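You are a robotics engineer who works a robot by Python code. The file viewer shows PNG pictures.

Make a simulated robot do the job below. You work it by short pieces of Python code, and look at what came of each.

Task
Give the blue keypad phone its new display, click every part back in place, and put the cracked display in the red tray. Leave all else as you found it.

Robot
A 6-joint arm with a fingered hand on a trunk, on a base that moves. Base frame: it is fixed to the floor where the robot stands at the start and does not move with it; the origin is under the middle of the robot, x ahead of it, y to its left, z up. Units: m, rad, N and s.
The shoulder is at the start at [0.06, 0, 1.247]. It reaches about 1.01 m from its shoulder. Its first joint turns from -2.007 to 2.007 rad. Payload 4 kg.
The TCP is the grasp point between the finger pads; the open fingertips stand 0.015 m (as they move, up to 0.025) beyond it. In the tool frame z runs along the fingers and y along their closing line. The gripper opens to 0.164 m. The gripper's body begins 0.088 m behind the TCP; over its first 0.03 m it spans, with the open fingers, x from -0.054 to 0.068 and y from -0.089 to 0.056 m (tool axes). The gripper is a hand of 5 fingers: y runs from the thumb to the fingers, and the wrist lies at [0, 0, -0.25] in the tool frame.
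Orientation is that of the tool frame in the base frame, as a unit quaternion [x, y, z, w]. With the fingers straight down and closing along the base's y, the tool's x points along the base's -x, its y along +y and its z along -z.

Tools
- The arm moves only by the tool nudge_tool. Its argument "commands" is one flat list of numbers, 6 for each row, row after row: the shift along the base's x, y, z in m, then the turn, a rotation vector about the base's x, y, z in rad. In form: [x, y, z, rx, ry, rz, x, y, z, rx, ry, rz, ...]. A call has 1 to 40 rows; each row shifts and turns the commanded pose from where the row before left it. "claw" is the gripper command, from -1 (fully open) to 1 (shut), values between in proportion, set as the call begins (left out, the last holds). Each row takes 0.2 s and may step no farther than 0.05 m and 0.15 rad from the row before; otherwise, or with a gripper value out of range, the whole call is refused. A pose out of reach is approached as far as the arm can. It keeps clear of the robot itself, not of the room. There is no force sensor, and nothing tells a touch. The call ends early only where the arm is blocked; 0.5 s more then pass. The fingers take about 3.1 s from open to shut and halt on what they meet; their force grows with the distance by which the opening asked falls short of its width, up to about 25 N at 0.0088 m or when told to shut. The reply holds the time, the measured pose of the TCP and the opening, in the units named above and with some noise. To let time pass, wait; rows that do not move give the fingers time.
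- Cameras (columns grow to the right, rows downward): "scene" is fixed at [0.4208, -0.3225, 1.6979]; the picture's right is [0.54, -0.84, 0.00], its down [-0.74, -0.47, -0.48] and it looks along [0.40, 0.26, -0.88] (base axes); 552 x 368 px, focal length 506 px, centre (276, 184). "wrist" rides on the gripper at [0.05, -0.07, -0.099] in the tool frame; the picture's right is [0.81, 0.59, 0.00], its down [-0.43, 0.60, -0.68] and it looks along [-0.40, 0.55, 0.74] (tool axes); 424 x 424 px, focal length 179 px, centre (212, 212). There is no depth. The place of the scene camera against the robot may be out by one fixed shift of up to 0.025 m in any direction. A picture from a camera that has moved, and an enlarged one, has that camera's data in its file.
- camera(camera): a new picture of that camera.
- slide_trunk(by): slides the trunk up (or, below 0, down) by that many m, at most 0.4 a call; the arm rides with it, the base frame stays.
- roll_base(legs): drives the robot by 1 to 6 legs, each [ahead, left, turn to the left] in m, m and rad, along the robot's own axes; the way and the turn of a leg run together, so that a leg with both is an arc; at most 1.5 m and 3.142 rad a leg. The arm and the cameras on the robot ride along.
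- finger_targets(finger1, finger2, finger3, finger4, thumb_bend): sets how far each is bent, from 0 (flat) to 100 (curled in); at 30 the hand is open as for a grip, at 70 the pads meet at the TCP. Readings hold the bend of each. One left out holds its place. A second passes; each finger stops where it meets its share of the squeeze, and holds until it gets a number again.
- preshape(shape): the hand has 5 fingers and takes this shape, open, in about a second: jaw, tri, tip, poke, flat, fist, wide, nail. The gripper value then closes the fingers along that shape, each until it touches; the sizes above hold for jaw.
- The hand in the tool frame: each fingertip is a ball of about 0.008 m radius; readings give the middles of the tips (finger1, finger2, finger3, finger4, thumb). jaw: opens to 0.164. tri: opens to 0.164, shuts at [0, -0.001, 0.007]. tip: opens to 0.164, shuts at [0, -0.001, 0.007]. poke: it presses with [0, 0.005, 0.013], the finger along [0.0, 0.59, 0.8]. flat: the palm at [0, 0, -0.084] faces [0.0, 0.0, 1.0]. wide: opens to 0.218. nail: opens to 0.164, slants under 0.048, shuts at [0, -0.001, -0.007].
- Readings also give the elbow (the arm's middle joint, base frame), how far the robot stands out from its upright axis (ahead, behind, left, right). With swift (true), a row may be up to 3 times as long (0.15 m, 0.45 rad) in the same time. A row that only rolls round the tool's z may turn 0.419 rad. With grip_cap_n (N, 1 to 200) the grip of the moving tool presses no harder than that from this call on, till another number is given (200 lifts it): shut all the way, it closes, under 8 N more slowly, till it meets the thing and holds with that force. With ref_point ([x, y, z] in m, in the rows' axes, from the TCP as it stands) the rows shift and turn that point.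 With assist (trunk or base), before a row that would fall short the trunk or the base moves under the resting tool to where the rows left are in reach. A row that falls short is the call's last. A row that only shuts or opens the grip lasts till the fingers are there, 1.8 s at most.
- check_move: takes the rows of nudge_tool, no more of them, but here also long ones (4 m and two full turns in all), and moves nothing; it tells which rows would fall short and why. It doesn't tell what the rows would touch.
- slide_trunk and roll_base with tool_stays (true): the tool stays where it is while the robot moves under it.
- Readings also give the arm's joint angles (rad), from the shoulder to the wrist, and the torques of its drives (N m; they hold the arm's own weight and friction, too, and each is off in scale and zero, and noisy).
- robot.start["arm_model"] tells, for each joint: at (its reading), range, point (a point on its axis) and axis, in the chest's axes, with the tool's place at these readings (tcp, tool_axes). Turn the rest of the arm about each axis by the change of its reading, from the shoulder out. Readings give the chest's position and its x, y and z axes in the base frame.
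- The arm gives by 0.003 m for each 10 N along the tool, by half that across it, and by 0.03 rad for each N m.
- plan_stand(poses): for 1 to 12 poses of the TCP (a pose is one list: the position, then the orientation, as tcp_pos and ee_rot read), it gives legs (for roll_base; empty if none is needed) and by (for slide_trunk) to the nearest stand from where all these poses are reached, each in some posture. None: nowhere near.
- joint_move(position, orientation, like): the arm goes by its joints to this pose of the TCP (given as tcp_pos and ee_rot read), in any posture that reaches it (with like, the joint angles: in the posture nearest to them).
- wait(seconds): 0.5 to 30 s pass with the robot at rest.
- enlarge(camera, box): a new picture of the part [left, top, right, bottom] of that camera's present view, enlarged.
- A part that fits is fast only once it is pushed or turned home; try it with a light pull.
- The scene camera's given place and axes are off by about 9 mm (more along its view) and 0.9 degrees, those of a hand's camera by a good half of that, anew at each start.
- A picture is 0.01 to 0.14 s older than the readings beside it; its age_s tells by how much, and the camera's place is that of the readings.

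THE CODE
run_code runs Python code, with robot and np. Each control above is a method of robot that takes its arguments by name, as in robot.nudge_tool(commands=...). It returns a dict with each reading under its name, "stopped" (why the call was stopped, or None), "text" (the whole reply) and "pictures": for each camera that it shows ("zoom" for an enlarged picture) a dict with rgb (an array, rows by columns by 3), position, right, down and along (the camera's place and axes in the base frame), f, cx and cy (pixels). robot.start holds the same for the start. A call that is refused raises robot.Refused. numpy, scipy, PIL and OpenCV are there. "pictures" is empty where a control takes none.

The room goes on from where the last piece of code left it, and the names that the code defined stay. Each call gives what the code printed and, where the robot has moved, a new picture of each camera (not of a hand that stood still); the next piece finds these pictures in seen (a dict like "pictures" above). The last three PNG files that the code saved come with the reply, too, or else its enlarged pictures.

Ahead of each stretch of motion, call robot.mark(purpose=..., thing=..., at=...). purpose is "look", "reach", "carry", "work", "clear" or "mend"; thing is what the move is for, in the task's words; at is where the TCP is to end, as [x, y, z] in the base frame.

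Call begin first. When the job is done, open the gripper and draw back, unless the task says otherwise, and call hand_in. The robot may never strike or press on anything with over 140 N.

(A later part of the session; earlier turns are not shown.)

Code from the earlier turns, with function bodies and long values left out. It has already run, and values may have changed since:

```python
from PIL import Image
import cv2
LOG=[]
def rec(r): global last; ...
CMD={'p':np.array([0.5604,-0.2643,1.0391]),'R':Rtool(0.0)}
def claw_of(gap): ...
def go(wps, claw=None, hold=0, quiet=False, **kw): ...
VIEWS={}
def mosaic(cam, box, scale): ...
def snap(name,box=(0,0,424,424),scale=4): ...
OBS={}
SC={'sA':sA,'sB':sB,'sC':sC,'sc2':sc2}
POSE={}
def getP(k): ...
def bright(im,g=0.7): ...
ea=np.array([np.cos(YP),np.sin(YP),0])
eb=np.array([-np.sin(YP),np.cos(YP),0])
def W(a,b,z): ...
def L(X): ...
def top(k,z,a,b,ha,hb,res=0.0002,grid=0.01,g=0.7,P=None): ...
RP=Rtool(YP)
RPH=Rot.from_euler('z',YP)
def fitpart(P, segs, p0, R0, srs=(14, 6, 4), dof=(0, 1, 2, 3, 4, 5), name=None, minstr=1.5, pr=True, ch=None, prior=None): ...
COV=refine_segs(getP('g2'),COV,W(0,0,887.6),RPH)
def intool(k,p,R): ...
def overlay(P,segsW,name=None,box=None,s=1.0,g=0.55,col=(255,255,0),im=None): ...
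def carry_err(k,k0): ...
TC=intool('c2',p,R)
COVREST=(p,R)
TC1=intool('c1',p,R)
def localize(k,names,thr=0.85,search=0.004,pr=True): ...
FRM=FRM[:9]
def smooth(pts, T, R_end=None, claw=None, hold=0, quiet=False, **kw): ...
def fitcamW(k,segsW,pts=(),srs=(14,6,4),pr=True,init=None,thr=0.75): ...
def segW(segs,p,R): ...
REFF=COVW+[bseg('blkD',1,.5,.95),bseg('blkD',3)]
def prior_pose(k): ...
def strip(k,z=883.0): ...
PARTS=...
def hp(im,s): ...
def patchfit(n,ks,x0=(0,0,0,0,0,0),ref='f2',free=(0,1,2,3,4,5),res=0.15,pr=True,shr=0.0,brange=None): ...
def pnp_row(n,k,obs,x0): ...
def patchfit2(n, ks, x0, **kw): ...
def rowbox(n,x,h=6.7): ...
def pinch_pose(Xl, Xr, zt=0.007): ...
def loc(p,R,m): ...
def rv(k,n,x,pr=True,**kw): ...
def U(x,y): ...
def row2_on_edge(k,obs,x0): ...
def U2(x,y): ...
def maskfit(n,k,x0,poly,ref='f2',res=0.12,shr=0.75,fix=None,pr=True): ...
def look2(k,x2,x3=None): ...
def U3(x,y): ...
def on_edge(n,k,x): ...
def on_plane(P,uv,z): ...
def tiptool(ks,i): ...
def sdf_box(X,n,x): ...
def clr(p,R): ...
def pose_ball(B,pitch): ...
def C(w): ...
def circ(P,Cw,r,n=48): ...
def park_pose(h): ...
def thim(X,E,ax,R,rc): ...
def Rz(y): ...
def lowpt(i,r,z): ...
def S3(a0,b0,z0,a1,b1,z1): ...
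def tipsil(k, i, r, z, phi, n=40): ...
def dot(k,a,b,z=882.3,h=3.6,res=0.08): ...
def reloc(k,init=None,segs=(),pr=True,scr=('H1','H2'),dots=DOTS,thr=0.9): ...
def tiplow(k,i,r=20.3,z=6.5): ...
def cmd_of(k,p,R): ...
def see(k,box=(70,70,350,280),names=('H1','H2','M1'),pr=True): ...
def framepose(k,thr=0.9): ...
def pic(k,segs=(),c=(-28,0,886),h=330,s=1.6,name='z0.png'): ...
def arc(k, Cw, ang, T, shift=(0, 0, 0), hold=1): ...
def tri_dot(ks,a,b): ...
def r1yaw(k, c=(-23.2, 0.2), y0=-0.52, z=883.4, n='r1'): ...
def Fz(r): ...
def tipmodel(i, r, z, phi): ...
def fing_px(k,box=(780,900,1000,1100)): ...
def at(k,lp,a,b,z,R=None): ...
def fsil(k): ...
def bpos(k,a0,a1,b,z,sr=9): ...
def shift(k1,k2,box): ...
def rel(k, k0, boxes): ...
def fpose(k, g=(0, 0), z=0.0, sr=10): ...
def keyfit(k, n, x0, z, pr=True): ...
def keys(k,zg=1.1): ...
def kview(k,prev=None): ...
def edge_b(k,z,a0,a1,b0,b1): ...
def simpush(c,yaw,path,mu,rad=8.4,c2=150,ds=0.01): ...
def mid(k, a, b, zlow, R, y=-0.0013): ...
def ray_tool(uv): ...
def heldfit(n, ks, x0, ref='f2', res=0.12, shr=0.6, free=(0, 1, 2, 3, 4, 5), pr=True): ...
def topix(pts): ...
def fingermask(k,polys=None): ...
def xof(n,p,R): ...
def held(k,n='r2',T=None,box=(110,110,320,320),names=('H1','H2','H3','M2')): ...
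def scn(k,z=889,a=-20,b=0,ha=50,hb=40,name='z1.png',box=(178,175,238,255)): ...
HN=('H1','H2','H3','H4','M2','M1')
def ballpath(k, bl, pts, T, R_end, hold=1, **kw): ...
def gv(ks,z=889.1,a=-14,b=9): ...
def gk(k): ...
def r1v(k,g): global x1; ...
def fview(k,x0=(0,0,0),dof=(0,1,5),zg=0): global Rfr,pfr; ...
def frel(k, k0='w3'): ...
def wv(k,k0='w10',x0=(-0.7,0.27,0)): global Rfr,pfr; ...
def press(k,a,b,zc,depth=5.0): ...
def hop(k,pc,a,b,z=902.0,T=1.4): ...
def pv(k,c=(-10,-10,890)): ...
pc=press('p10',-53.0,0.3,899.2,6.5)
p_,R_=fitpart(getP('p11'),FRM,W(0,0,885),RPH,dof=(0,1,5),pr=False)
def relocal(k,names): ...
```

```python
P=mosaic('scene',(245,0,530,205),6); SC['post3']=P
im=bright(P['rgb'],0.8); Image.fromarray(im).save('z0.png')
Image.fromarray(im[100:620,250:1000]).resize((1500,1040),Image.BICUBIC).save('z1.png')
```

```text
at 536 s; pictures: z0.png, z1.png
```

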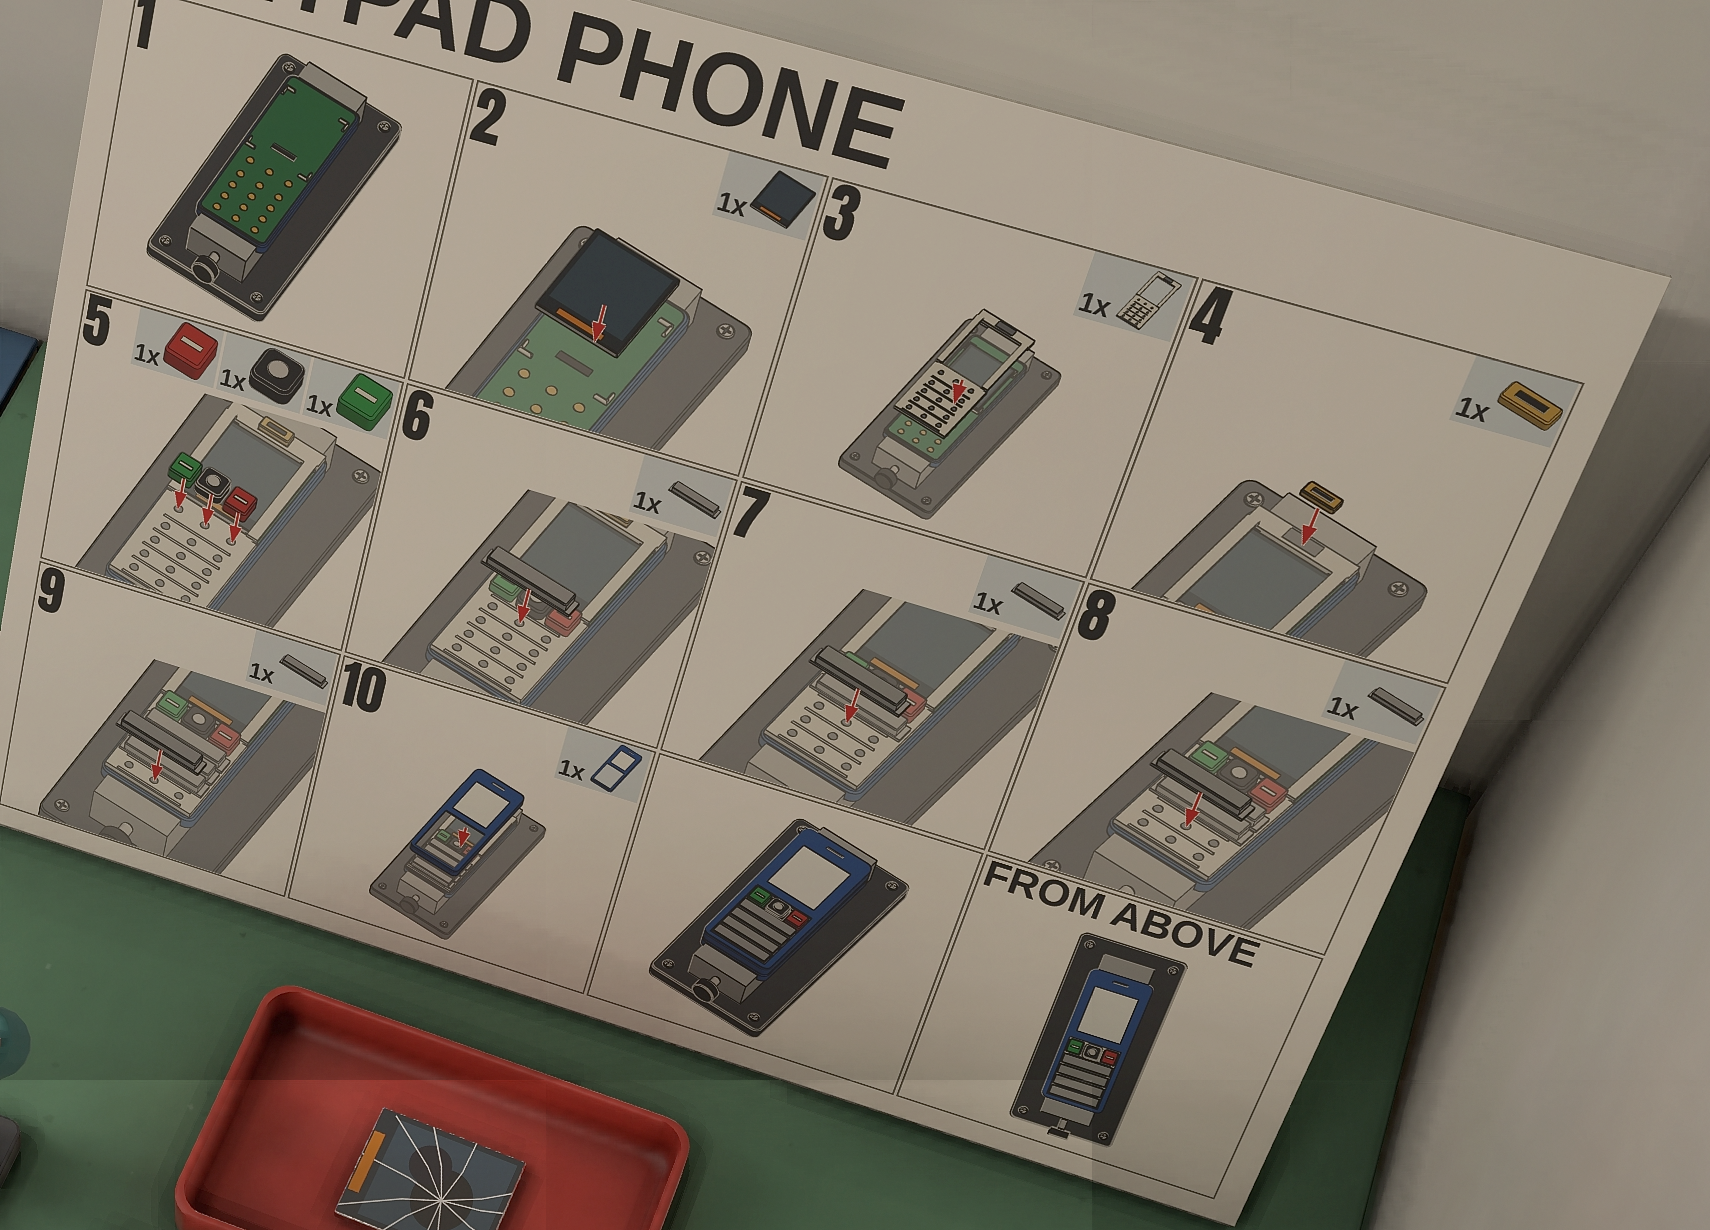

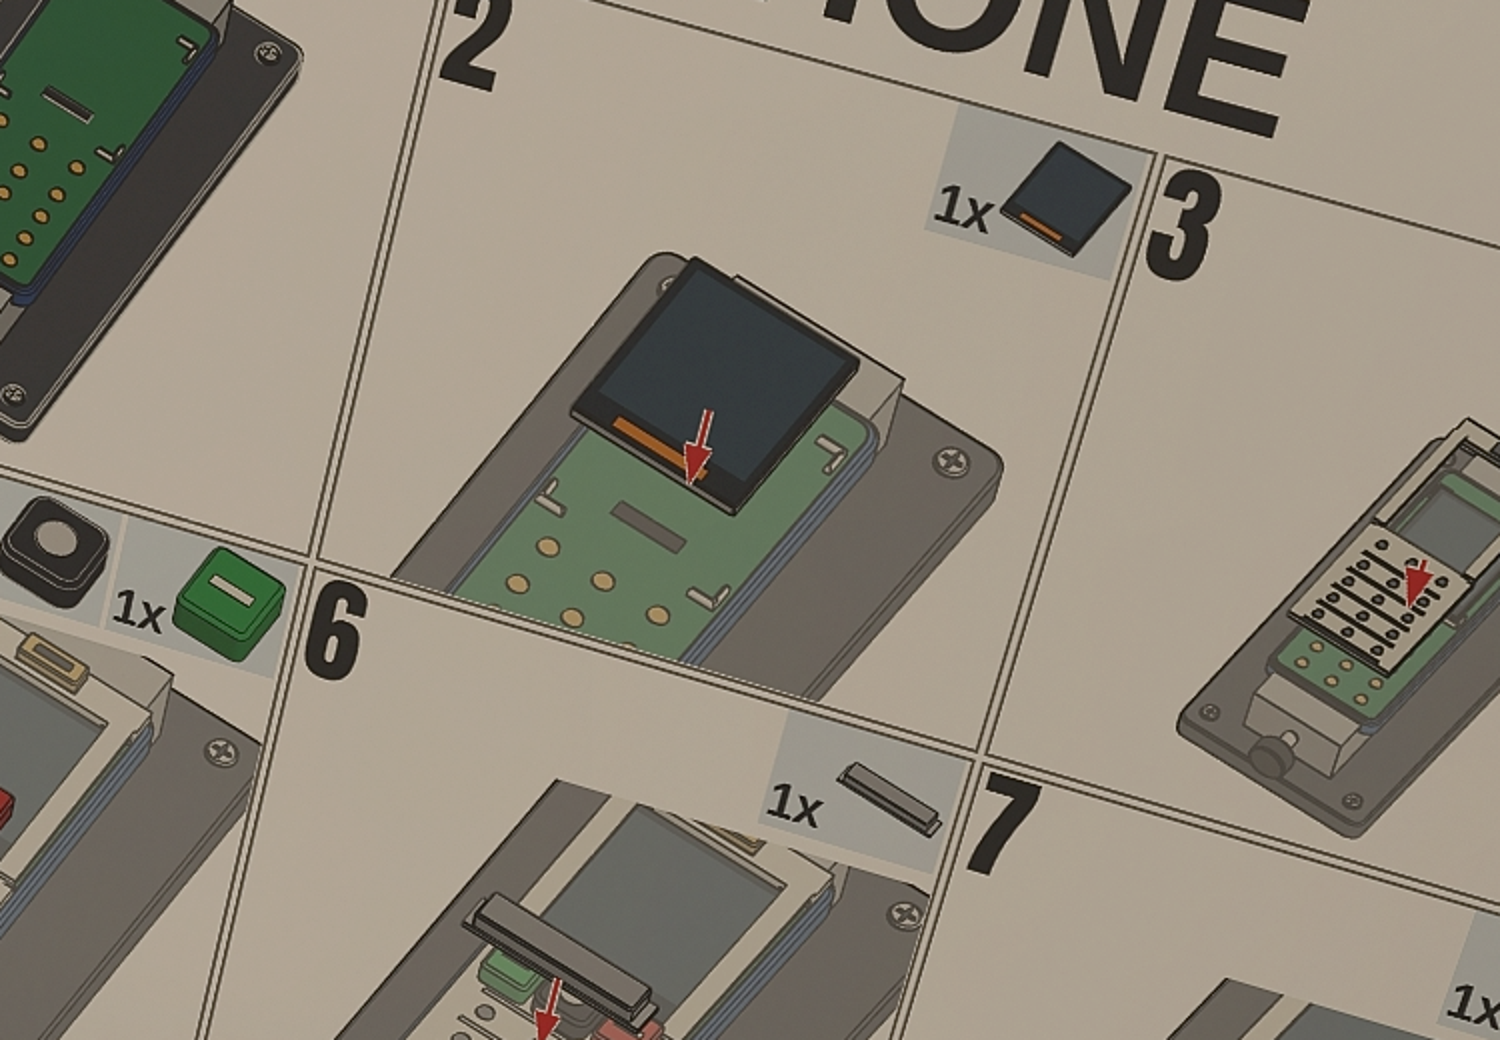

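```python
def padbias(k):
    o=rel(k,'d3',[(-16,0,879.27,10,17)])[0]; return o
for k in ['f11','d2','d3','d4']+['n%d'%i for i in (9,10,11,12,13,15,18,19,21,22,23,24,27,28,42,43,44,46,47,48,49,54,55,56,57)]:
    try:
        o=padbias(k); s=strip(k); r=VIEWS[k]['read']
        print(k,r['clock'],'z',L(POSE[k][0])[2],'gap',r['finger_gap'],'tau2',r['joint torques'][1],'pads',o,'strip b %.2f w %.2f a %.2f yaw %.3f'%(s[0]-o[1],s[1],s[2]-o[0],s[3]))
    except Exception as e: print(k,e)
Image.fromarray(np.hstack([top(k,883,22,0,34,27,res=0.0001,grid=0.005) for k in ['d2','n23','n57']])).save('z0.png')
```

```text
f11 49.4 z 875.76 gap 0.0919 tau2 -23.78 pads (-0.15, -0.55, 0.09) strip b nan w nan a nan yaw nan
d2 56.8 z 903.36 gap 0.0423 tau2 -20.99 pads (0.0, -0.05, 0.98) strip b 0.03 w 22.21 a 4.24 yaw -0.003
d3 58.3 z 887.32 gap 0.0425 tau2 -19.54 pads (0.0, 0.0, 1.0) strip b -0.11 w 22.15 a 4.23 yaw -0.000
d4 59.2 z 885.32 gap 0.0491 tau2 -21.96 pads (0.0, 0.0, 0.99) strip b 0.11 w 22.14 a 4.19 yaw -0.000
n9 87.1 z 884.71 gap 0.0454 tau2 -21.38 pads (0.0, 0.0, 0.99) strip b 0.34 w 22.16 a 4.07 yaw -0.004
n10 89.5 z 891.13 gap 0.0235 tau2 -21.65 pads (0.0, 0.0, 0.98) strip b 0.08 w 22.19 a 4.07 yaw -0.003
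n11 91.2 z 887.05 gap 0.0246 tau2 -17.11 pads (0.0, 0.0, 0.96) strip b 0.04 w 22.13 a 4.13 yaw -0.003
n12 95.5 z 885.8 gap 0.0492 tau2 -21.58 pads (0.0, 0.0, 0.98) strip b 0.04 w 22.18 a 4.15 yaw -0.004
n13 96.6 z 885.72 gap 0.0403 tau2 -21.88 pads (0.0, 0.0, 0.99) strip b -0.36 w 22.16 a 4.10 yaw -0.002
n15 99.9 z 885.51 gap 0.0492 tau2 -21.69 pads (0.0, 0.0, 0.99) strip b -0.34 w 22.16 a 4.56 yaw -0.002
n18 106.8 z 886.79 gap 0.0847 tau2 -20.49 pads (0.05, 0.0, 0.98) strip b -0.01 w 22.18 a 3.93 yaw 0.003
n19 108.5 z 884.55 gap 0.0877 tau2 -17.88 pads (0.0, 0.0, 0.99) strip b 0.04 w 22.14 a 4.07 yaw 0.005
n21 110.9 z 885.4 gap 0.0488 tau2 -21.4 pads (0.0, 0.0, 0.98) strip b -0.09 w 22.20 a 4.02 yaw 0.004
n22 115.7 z 886.52 gap 0.0247 tau2 -14.11 pads (0.0, 0.0, 0.98) strip b -0.11 w 22.17 a 4.10 yaw 0.003
n23 117.9 z 904.97 gap 0.0504 tau2 -21.07 pads (0.05, 0.0, 0.98) strip b -0.04 w 22.22 a 4.04 yaw 0.002
n24 119.2 z 886.09 gap 0.0483 tau2 -21.4 pads (0.0, 0.0, 0.98) strip b -0.05 w 22.18 a 4.09 yaw 0.003
n27 123.1 z 887.55 gap 0.0472 tau2 -21.5 pads (0.0, 0.0, 0.98) strip b 0.34 w 22.18 a 4.37 yaw -0.003
n28 124.9 z 886.21 gap 0.0399 tau2 -20.45 pads (0.0, 0.0, 0.98) strip b 0.20 w 22.21 a 4.33 yaw 0.001
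n42 141.6 z 886.43 gap 0.0477 tau2 -21.39 pads (0.0, -0.05, 0.98) strip b 0.30 w 22.17 a 4.38 yaw -0.011
n43 145.0 z 890.42 gap 0.0152 tau2 -21.4 pads (0.0, 0.0, 0.98) strip b 0.29 w 22.22 a 4.35 yaw -0.013
n44 146.6 z 885.29 gap 0.018 tau2 -15.69 pads (0.0, 0.0, 0.98) strip b 0.14 w 22.14 a 4.37 yaw -0.011
n46 149.8 z 889.76 gap 0.016 tau2 -21.17 pads (0.0, 0.0, 0.98) strip b 0.19 w 22.18 a 4.42 yaw -0.011
n47 152.5 z 885.66 gap 0.0488 tau2 -21.18 pads (0.0, 0.0, 0.98) strip b 0.21 w 22.18 a 4.44 yaw -0.010
n48 154.7 z 885.72 gap 0.047 tau2 -21.49 pads (0.0, 0.0, 0.98) strip b 0.36 w 22.18 a 4.36 yaw -0.002
n49 155.8 z 885.8 gap 0.0505 tau2 -21.5 pads (0.0, 0.0, 0.98) strip b 0.35 w 22.19 a 4.37 yaw -0.002
n54 164.6 z 886.93 gap 0.0491 tau2 -21.08 pads (0.05, 0.0, 0.98) strip b -0.33 w 22.19 a 3.94 yaw -0.002
n55 169.3 z 887.49 gap 0.0222 tau2 -19.43 pads (0.0, 0.0, 0.99) strip b -0.36 w 22.18 a 4.06 yaw -0.002
n56 171.2 z 887.23 gap 0.0226 tau2 -15.4 pads (0.0, 0.0, 0.98) strip b -0.36 w 22.16 a 4.17 yaw -0.002
n57 173.6 z 904.35 gap 0.05 tau2 -21.4 pads (0.0, 0.0, 0.98) strip b -0.31 w 22.18 a 4.12 yaw -0.003
at 536 s; pictures: z0.png
```

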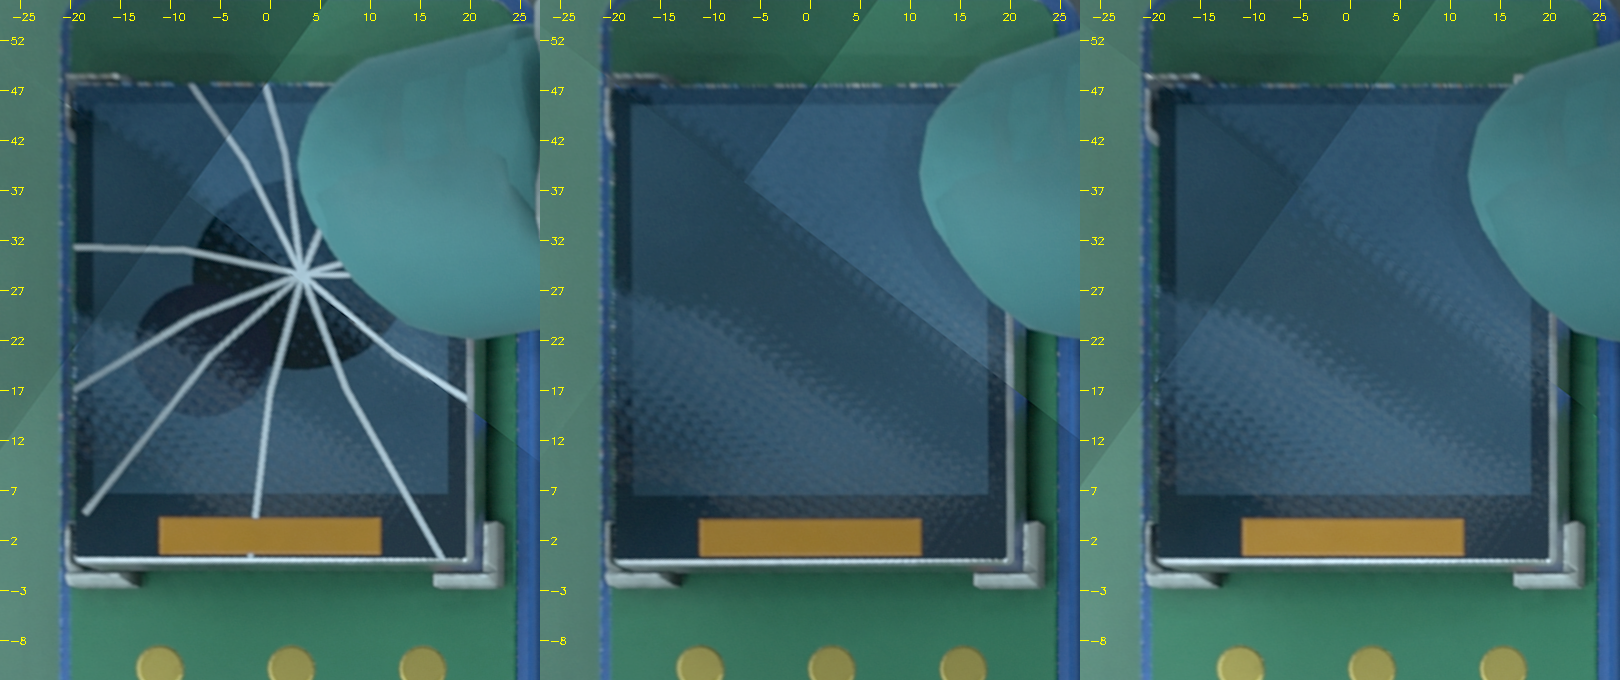

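```python
import inspect
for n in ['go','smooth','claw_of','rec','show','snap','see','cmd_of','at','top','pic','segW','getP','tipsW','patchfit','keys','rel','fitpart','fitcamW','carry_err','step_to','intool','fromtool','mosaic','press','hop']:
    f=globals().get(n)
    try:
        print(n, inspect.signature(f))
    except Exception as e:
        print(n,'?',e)
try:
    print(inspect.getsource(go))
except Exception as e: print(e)
print(list(POSE.keys()))
print(COVREST, L(COVREST) if np.ndim(COVREST)==1 else None)
print(CMD)
print(type(COV), len(COV))
print(TC, TC1)
print(HN)
```

```text
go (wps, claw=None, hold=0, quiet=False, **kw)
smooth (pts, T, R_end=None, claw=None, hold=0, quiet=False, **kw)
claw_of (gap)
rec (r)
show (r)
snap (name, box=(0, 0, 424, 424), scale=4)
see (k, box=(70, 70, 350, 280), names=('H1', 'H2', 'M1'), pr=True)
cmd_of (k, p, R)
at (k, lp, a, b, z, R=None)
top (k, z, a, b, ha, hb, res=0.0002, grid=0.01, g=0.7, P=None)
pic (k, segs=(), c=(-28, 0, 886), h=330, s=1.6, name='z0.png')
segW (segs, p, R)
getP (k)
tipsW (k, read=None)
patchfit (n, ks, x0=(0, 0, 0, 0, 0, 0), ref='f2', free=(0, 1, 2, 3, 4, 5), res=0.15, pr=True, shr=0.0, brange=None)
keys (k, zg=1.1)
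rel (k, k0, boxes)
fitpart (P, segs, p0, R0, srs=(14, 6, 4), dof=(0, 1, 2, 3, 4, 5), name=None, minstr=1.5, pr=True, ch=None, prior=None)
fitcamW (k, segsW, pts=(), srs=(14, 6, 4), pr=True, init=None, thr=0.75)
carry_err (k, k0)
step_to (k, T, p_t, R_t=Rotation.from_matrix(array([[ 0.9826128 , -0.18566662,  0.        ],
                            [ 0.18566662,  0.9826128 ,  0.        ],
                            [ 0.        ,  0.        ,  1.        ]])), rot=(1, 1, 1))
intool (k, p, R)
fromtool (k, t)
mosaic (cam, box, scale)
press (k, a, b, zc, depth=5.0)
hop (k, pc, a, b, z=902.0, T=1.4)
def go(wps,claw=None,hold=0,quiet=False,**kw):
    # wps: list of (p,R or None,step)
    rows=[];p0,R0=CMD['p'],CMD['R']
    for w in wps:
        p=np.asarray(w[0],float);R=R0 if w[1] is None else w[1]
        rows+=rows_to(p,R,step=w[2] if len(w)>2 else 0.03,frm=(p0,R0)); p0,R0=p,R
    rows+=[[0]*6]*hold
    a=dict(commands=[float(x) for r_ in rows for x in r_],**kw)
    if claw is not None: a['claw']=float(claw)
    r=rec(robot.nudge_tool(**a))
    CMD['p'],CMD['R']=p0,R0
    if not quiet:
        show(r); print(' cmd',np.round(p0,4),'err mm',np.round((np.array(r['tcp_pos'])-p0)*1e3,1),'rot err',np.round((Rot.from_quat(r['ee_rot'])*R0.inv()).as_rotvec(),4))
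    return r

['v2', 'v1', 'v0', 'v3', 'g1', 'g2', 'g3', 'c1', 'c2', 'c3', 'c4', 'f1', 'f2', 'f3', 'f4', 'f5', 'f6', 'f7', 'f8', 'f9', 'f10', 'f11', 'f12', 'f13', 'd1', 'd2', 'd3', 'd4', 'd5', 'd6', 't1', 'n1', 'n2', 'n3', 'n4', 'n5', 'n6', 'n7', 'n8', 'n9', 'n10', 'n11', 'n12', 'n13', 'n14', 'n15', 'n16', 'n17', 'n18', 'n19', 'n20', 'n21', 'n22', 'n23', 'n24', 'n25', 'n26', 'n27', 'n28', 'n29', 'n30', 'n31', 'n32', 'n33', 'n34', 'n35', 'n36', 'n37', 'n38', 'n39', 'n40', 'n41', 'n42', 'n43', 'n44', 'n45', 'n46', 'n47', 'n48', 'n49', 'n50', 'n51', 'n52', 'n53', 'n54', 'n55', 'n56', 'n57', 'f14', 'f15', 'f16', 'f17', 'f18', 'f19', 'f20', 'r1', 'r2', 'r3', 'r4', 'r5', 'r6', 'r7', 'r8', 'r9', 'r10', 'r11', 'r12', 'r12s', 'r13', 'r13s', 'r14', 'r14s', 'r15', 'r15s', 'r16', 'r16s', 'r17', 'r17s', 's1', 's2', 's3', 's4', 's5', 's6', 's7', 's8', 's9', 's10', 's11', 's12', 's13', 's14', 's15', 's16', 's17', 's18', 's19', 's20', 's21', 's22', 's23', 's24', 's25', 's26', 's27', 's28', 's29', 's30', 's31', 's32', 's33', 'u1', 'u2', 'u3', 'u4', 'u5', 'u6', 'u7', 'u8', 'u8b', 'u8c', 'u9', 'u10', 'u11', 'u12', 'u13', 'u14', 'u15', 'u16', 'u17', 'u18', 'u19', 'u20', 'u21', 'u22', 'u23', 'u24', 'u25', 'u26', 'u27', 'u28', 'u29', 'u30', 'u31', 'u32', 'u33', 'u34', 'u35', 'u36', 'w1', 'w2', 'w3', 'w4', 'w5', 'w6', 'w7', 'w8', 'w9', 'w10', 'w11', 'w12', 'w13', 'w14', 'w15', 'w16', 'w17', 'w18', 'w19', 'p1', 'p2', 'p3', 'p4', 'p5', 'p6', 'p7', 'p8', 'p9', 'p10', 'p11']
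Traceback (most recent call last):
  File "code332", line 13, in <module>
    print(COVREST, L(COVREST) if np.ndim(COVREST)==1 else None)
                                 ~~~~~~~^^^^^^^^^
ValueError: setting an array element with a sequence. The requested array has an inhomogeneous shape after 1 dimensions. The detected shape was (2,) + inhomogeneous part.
at 536 s; pictures: none, as the robot has not moved
```

```python
print(COVREST)
print(CMD, L(CMD['p']))
print(type(COV), len(COV))
for s in COV: print(s)
print(TC, TC1)
print(HN)
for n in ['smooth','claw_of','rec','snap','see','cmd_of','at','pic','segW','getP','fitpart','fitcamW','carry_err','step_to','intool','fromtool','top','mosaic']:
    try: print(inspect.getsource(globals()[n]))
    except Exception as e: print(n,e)
```

```text
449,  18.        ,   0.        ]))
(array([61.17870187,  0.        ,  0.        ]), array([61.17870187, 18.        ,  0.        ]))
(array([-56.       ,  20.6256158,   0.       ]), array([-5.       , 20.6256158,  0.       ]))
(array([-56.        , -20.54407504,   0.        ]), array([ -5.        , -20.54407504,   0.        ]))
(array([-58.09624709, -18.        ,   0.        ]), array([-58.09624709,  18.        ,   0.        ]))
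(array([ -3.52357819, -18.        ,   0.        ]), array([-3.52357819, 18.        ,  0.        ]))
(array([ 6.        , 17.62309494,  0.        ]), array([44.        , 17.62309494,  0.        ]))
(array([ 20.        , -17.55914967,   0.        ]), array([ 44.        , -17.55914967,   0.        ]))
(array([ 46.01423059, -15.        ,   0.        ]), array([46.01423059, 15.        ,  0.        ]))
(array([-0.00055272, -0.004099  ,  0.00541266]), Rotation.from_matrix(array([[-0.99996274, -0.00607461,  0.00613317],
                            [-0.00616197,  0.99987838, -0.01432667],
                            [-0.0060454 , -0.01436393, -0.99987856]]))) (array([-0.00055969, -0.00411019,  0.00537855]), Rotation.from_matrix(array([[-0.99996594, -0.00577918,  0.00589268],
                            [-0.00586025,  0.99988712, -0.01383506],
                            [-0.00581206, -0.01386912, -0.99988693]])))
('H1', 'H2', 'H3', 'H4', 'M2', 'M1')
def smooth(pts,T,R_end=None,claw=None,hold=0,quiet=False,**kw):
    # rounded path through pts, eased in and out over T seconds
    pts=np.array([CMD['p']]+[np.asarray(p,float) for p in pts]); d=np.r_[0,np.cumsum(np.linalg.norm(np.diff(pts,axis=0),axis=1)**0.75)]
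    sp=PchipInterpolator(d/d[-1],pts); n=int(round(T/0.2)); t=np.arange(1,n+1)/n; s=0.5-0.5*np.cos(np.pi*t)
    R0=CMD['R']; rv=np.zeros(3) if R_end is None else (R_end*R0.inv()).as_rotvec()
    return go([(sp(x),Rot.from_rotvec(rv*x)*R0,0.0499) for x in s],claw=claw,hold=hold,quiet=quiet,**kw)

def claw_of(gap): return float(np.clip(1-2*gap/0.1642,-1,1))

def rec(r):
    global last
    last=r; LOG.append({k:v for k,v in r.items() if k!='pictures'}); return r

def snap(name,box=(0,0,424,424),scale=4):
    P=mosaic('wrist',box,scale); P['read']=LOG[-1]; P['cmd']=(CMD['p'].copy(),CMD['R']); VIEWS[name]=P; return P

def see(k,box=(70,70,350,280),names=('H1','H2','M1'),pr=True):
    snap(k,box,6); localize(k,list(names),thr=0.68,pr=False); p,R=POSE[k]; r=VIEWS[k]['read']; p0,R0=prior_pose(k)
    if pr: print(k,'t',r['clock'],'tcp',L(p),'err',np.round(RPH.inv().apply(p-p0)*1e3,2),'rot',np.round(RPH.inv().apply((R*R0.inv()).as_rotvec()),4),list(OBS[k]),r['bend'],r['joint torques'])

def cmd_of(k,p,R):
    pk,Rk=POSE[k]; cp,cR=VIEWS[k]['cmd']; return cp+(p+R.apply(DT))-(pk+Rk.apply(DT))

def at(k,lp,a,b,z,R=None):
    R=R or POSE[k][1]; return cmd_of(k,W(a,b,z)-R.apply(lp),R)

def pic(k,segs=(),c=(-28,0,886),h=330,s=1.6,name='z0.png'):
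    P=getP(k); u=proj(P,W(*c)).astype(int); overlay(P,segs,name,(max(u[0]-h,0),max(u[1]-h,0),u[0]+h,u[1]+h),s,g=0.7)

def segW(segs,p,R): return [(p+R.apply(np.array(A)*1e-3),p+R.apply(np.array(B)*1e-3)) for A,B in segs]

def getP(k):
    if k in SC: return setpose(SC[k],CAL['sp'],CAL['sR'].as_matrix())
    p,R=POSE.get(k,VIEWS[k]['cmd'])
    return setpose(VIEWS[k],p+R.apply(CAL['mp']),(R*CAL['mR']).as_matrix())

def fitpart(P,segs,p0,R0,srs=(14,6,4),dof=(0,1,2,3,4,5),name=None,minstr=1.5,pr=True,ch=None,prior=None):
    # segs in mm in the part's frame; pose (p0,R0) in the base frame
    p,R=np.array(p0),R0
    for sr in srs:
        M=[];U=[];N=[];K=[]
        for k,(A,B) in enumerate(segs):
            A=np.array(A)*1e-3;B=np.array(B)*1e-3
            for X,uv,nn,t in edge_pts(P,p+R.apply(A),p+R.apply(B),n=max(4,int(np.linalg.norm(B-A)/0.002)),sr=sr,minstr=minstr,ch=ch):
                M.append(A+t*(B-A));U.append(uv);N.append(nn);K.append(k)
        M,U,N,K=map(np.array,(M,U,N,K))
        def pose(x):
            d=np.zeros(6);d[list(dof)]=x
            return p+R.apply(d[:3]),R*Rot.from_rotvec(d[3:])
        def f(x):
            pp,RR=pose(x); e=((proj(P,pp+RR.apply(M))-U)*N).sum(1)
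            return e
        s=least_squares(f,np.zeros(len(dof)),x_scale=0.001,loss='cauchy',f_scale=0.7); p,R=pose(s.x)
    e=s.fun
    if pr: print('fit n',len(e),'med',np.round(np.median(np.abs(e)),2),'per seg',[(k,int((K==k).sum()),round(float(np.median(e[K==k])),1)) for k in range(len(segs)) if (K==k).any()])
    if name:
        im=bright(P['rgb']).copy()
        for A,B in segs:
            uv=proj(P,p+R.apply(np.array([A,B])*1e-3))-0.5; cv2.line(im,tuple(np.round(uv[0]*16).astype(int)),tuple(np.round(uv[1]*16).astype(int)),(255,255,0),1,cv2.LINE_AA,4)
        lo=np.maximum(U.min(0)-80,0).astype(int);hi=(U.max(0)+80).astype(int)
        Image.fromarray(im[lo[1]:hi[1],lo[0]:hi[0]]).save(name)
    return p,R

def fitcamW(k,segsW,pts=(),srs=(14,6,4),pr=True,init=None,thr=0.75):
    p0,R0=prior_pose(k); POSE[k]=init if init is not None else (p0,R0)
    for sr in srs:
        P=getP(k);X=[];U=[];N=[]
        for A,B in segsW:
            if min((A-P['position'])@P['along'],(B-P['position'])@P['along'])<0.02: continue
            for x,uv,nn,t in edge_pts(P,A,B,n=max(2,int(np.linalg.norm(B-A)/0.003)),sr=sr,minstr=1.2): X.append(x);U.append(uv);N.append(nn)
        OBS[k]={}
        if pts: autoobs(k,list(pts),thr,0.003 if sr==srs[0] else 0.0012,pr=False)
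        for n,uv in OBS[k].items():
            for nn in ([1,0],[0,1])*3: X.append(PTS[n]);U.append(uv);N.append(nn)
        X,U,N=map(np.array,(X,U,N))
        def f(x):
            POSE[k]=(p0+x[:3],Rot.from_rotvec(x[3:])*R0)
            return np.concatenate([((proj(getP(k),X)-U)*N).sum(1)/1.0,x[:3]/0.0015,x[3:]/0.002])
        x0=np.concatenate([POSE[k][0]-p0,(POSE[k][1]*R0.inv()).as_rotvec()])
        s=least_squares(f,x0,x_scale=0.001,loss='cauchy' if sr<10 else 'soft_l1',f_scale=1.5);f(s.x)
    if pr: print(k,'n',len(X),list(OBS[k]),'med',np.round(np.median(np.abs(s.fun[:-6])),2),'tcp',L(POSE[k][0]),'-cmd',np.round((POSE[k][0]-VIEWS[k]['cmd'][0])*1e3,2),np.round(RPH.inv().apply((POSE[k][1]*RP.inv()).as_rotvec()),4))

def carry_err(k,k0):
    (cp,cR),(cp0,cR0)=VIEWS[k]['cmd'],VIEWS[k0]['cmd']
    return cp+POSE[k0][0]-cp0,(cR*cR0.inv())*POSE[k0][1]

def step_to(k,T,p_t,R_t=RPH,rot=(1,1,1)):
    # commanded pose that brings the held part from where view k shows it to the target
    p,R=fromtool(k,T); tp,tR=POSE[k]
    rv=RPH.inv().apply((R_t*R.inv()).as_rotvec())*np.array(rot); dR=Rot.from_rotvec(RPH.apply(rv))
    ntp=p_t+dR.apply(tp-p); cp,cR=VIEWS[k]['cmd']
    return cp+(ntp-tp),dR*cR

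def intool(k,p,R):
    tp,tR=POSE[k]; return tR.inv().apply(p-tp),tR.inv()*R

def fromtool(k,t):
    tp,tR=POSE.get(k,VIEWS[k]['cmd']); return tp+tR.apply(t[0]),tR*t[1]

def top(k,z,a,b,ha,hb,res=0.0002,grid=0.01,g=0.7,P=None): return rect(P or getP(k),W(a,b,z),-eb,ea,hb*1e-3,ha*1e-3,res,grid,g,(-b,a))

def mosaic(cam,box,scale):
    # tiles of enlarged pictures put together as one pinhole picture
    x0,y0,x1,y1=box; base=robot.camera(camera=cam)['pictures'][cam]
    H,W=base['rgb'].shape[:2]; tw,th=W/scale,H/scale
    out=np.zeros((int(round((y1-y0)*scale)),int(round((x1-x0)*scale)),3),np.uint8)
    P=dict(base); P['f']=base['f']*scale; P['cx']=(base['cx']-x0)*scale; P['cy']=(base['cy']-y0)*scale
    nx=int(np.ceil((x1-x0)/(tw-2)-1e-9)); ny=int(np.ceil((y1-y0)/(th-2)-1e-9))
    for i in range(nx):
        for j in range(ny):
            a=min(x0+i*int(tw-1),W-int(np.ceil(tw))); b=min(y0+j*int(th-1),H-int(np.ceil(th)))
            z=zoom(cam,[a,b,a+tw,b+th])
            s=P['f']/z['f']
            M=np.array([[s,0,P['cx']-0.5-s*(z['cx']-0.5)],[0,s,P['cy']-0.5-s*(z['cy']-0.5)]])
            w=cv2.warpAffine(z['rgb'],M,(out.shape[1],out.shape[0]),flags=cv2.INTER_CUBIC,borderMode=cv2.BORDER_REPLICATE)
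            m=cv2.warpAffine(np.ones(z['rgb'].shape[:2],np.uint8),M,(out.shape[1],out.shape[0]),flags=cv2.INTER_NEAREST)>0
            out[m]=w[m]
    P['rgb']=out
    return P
at 536 s; pictures: none, as the robot has not moved
```

```python
print(L(COVREST[0]), COVREST[1].as_rotvec(), (COVREST[1]*RPH.inv()).as_rotvec())
print(L(CMD['p']), (CMD['R']*RP.inv()).as_rotvec())
for k in ['g1','g2','g3','c1','c2','c3','c4','p11']:
    v=VIEWS[k]; r=v['read']
    print(k, 'pose',np.round(L(POSE[k][0]),2),np.round(RPH.inv().apply((POSE[k][1]*RP.inv()).as_rotvec()),4),'cmd',np.round(L(v['cmd'][0]),2),np.round(RPH.inv().apply((v['cmd'][1]*RP.inv()).as_rotvec()),4), r['clock'], r.get('opening',r.get('gripper')), r['bend'], r['joint torques'])
print(list(LOG[-1].keys()))
print(len(REFF))
sc=robot.camera(camera='scene')['pictures']['scene']
Image.fromarray(cv2.resize(sc['rgb'],None,fx=2,fy=2,interpolation=cv2.INTER_CUBIC)).save('z0.png')
for i,k in enumerate(['c3','g2']):
    im=VIEWS[k]['rgb']; s=900/max(im.shape[:2]); Image.fromarray(cv2.resize(bright(im),None,fx=s,fy=s,interpolation=cv2.INTER_AREA)).save(f'z{i+1}.png')
```

```text
[  -4.02 -283.68  867.46] [ 0.00058452 -0.00003695  0.18527681] [ 0.00058458  0.00001769 -0.00147341]
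[-39.74 -15.19 940.69] [ 0. -0.  0.]
g1 pose [ -0.66   3.23 893.17] [-0.0017  0.0012  0.0046] cmd [  0.03   2.68 892.43] [0. 0. 0.] 11.6 None [15.0, 63.0, 64.0, 13.0, 51.0] [0.11, -19.3, -0.51, -5.35, -0.04, 0.09, 0.11]
g2 pose [ -0.39   3.19 893.22] [0.0009 0.0018 0.005 ] cmd [  0.03   2.68 893.63] [0. 0. 0.] 17.8 None [8.0, 59.0, 60.0, 12.0, 56.0] [-0.52, -20.41, -0.5, -5.21, -0.02, -0.01, 0.16]
g3 pose [ -0.26   3.27 907.86] [0.0005 0.0018 0.0054] cmd [  0.03   2.68 907.63] [0. 0. 0.] 20.1 None [24.0, 60.0, 60.0, 20.0, 56.0] [0.27, -19.41, -0.66, -5.66, -0.12, 0.0, 0.11]
c1 pose [  -1.14 -279.11  885.39] [-0.0005  0.0028  0.0043] cmd [  -3.43 -280.3   886.44] [0. 0. 0.] 23.4 None [27.0, 60.0, 60.0, 20.0, 56.0] [0.18, -25.41, -0.79, -6.47, -0.23, -0.08, 0.14]
c2 pose [  -4.86 -279.81  881.42] [-0.0058  0.0003  0.0034] cmd [  -6.25 -280.68  881.39] [-0.0094  0.0015  0.0016] 24.1 None [27.0, 60.0, 60.0, 20.0, 56.0] [0.17, -24.81, -0.86, -6.73, -0.18, -0.09, 0.14]
c3 pose [  -4.41 -279.39  872.88] [-0.0189  0.006   0.004 ] cmd [  -5.54 -280.42  873.04] [-0.0136  0.0044  0.0016] 25.4 None [27.0, 60.0, 60.0, 20.0, 56.0] [0.71, -24.29, -0.53, -6.97, -0.14, -0.01, 0.14]
c4 pose [  -4.41 -279.51  872.6 ] [-0.0169  0.0082  0.0043] cmd [  -5.54 -280.42  873.04] [-0.0136  0.0044  0.0016] 27.1 None [0.0, 52.0, 52.0, 8.0, 52.0] [0.23, -25.18, -0.67, -7.12, -0.18, -0.03, 0.17]
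p11 pose [-43.44 -14.51 940.18] [-0.0038  0.0043 -0.002 ] cmd [-39.74 -15.19 940.69] [-0. -0.  0.] 536.1 None [10.0, 31.0, 31.0, 12.0, 32.0] [0.02, -18.37, -0.5, -5.4, -0.11, 0.01, 0.14]
['stopped', 'text', 'clock', 'tcp_pos', 'ee_rot', 'finger_gap', 'shape', 'bend', 'fingertips', 'joint angles', 'joint torques', 'elbow', 'trunk travel left (down, up)', 'robot x, y, heading', 'stands out', 'chest position', 'chest axes']
13
at 536 s; pictures: z0.png, z1.png, z2.png
```

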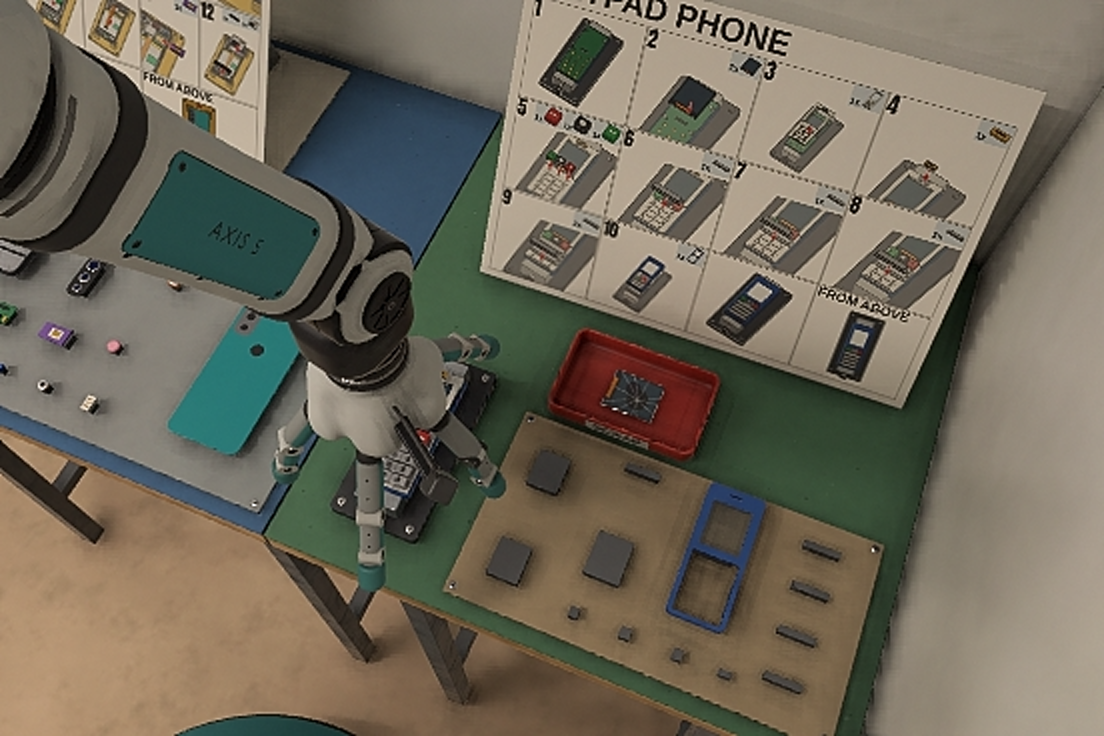

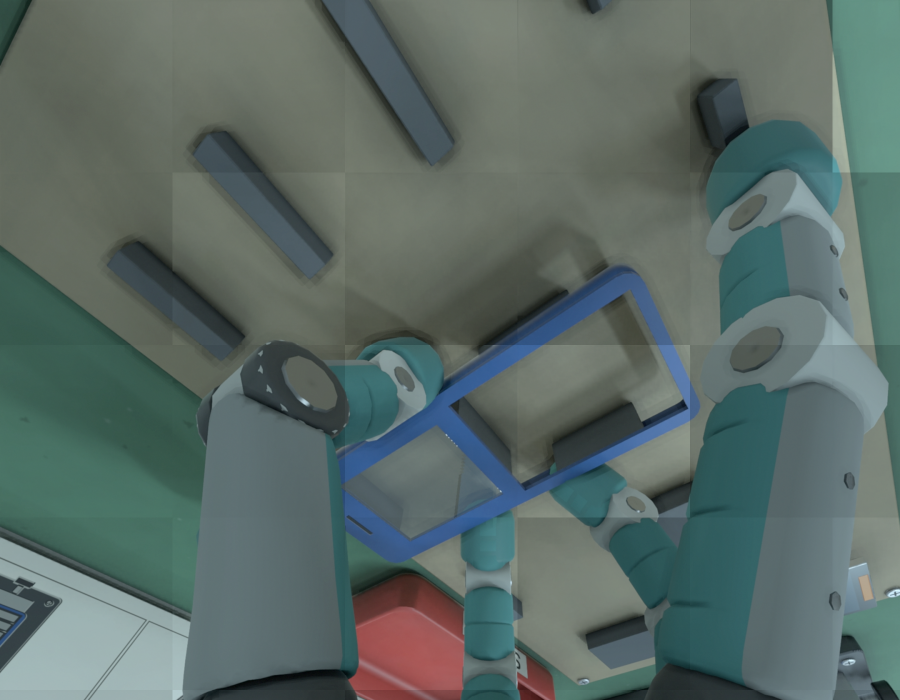

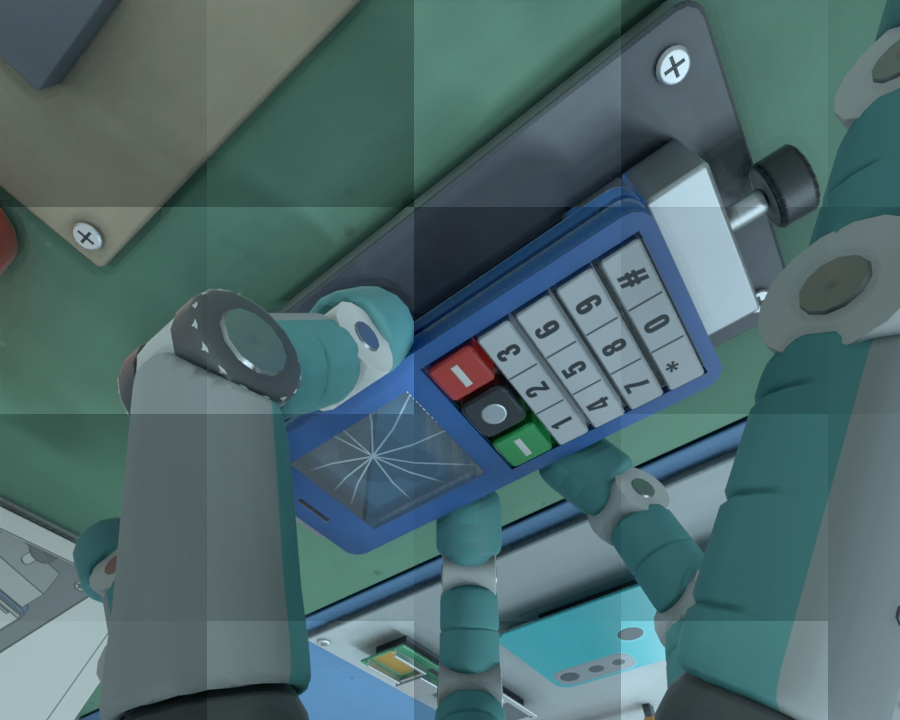

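```python
pg=W(-5.9,-281.5,873.4)
robot.mark(purpose='reach',thing='front cover',at=[float(x) for x in pg])
r=smooth([W(-25,-140,935),W(-7,-272,908),W(-5.9,-281.5,890),pg],3.6,R_end=RP,claw=claw_of(0.075),hold=1)
snap('k1',(70,70,350,280),6)
fitcamW('k1',REFF,['M2','H3'],init=carry_err('k1','c1'))
pc,Rc=fitpart(getP('k1'),COV,COVREST[0],COVREST[1],name='z0.png')
print(L(pc),RPH.inv().apply((Rc*RPH.inv()).as_rotvec()), intool('k1',pc,Rc)[0]*1e3)
```

```text
t 540.7 tcp [0.7217, -0.278, 0.8725] rot [-0.092, 0.996, -0.001, -0.002] gap 0.0738 stopped None
 tips [[0.1113, -0.0356, -0.0084], [0.0272, 0.0372, 0.0068], [-0.0265, 0.0369, 0.0069], [-0.1131, -0.0353, -0.0112], [0.0, -0.0445, 0.0067]] bend [0.0, 52.0, 52.0, 0.0, 52.0]
 q [0.504, 0.925, 0.0, 1.588, -0.007, 0.628, -2.255] tau [-0.18, -24.67, -0.67, -7.32, -0.21, 0.04, 0.17] chest [0.1592, 0.0001, 1.2463] base [0.1594, 0.001, 0.001]
 cmd [ 0.725  -0.2786  0.8734] err mm [-3.3  0.6 -0.9] rot err [-0.0024  0.0038 -0.0025]
k1 n 91 [] med 0.25 tcp [  -4.44 -282.81  875.23] -cmd [ 1.68 -1.02  1.83] [-0.033   0.0067 -0.002 ]
fit n 154 med 0.28 per seg [(0, 11, -0.7), (1, 12, -0.6), (2, 19, -0.1), (4, 3, -2.9), (5, 25, 0.3), (6, 25, -0.2), (7, 18, -0.1), (8, 12, 0.8), (9, 18, -0.1), (10, 11, 0.6)]
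[  -4.08 -283.3   866.66] [ 0.0180407  -0.00051493 -0.00098224] [-0.41726142 -0.20242988  8.57965077]
at 541 s; pictures: scene, wrist, z0.png
```

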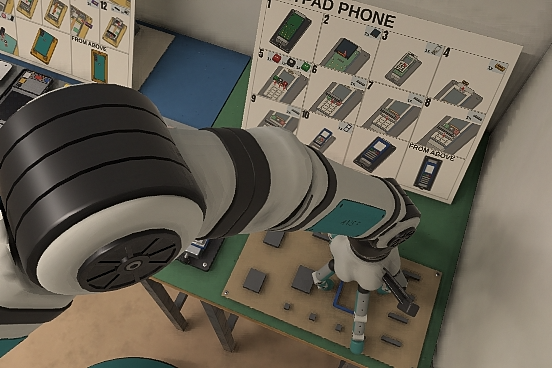

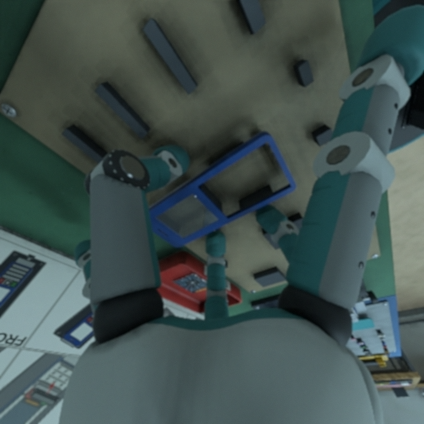

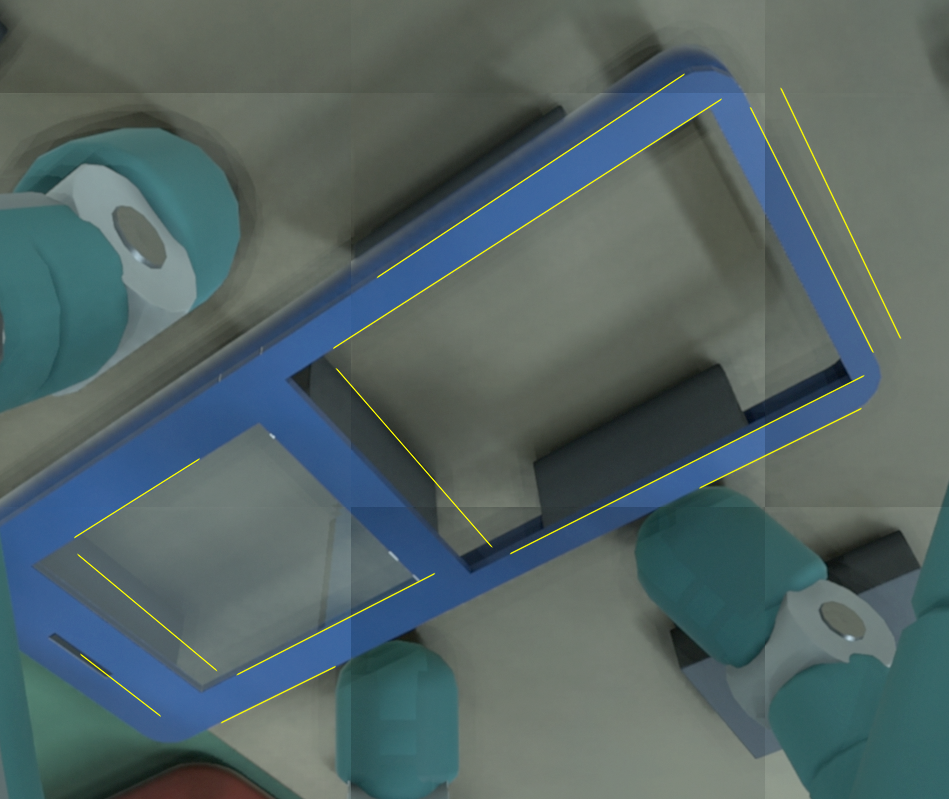

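```python
print(L(prior_pose('k1')[0]))
fitcamW('k1',REFF,['M2','H3'],init=None,srs=(20,10,6,4))
pc,Rc=fitpart(getP('k1'),COV,COVREST[0],COVREST[1],srs=(24,12,6,4),name='z0.png')
print(L(pc),RPH.inv().apply((Rc*RPH.inv()).as_rotvec()), intool('k1',pc,Rc)[0]*1e3)
P=getP('k1'); overlay(P,list(REFF)+segW(COV,*COVREST),'z1.png',(0,0,P['rgb'].shape[1],P['rgb'].shape[0]),0.6,g=0.7)
```

```text
[  -9.35 -280.72  872.55]
k1 n 123 [] med 0.2 tcp [  -7.91 -281.51  872.87] -cmd [-1.97 -0.38 -0.53] [-0.0023  0.0058 -0.0026]
fit n 199 med 0.17 per seg [(0, 11, -0.2), (1, 12, -0.2), (2, 19, 0.2), (3, 18, 0.0), (4, 9, -0.2), (5, 25, 0.1), (6, 25, -0.6), (7, 18, -0.1), (8, 17, 0.1), (9, 19, -0.2), (10, 11, 0.3), (11, 15, 0.0)]
[  -4.03 -283.71  867.44] [ 0.00274573 -0.0003829  -0.00148168] [-3.91731972 -2.1736526   5.40513874]
at 541 s; pictures: z0.png, z1.png
```

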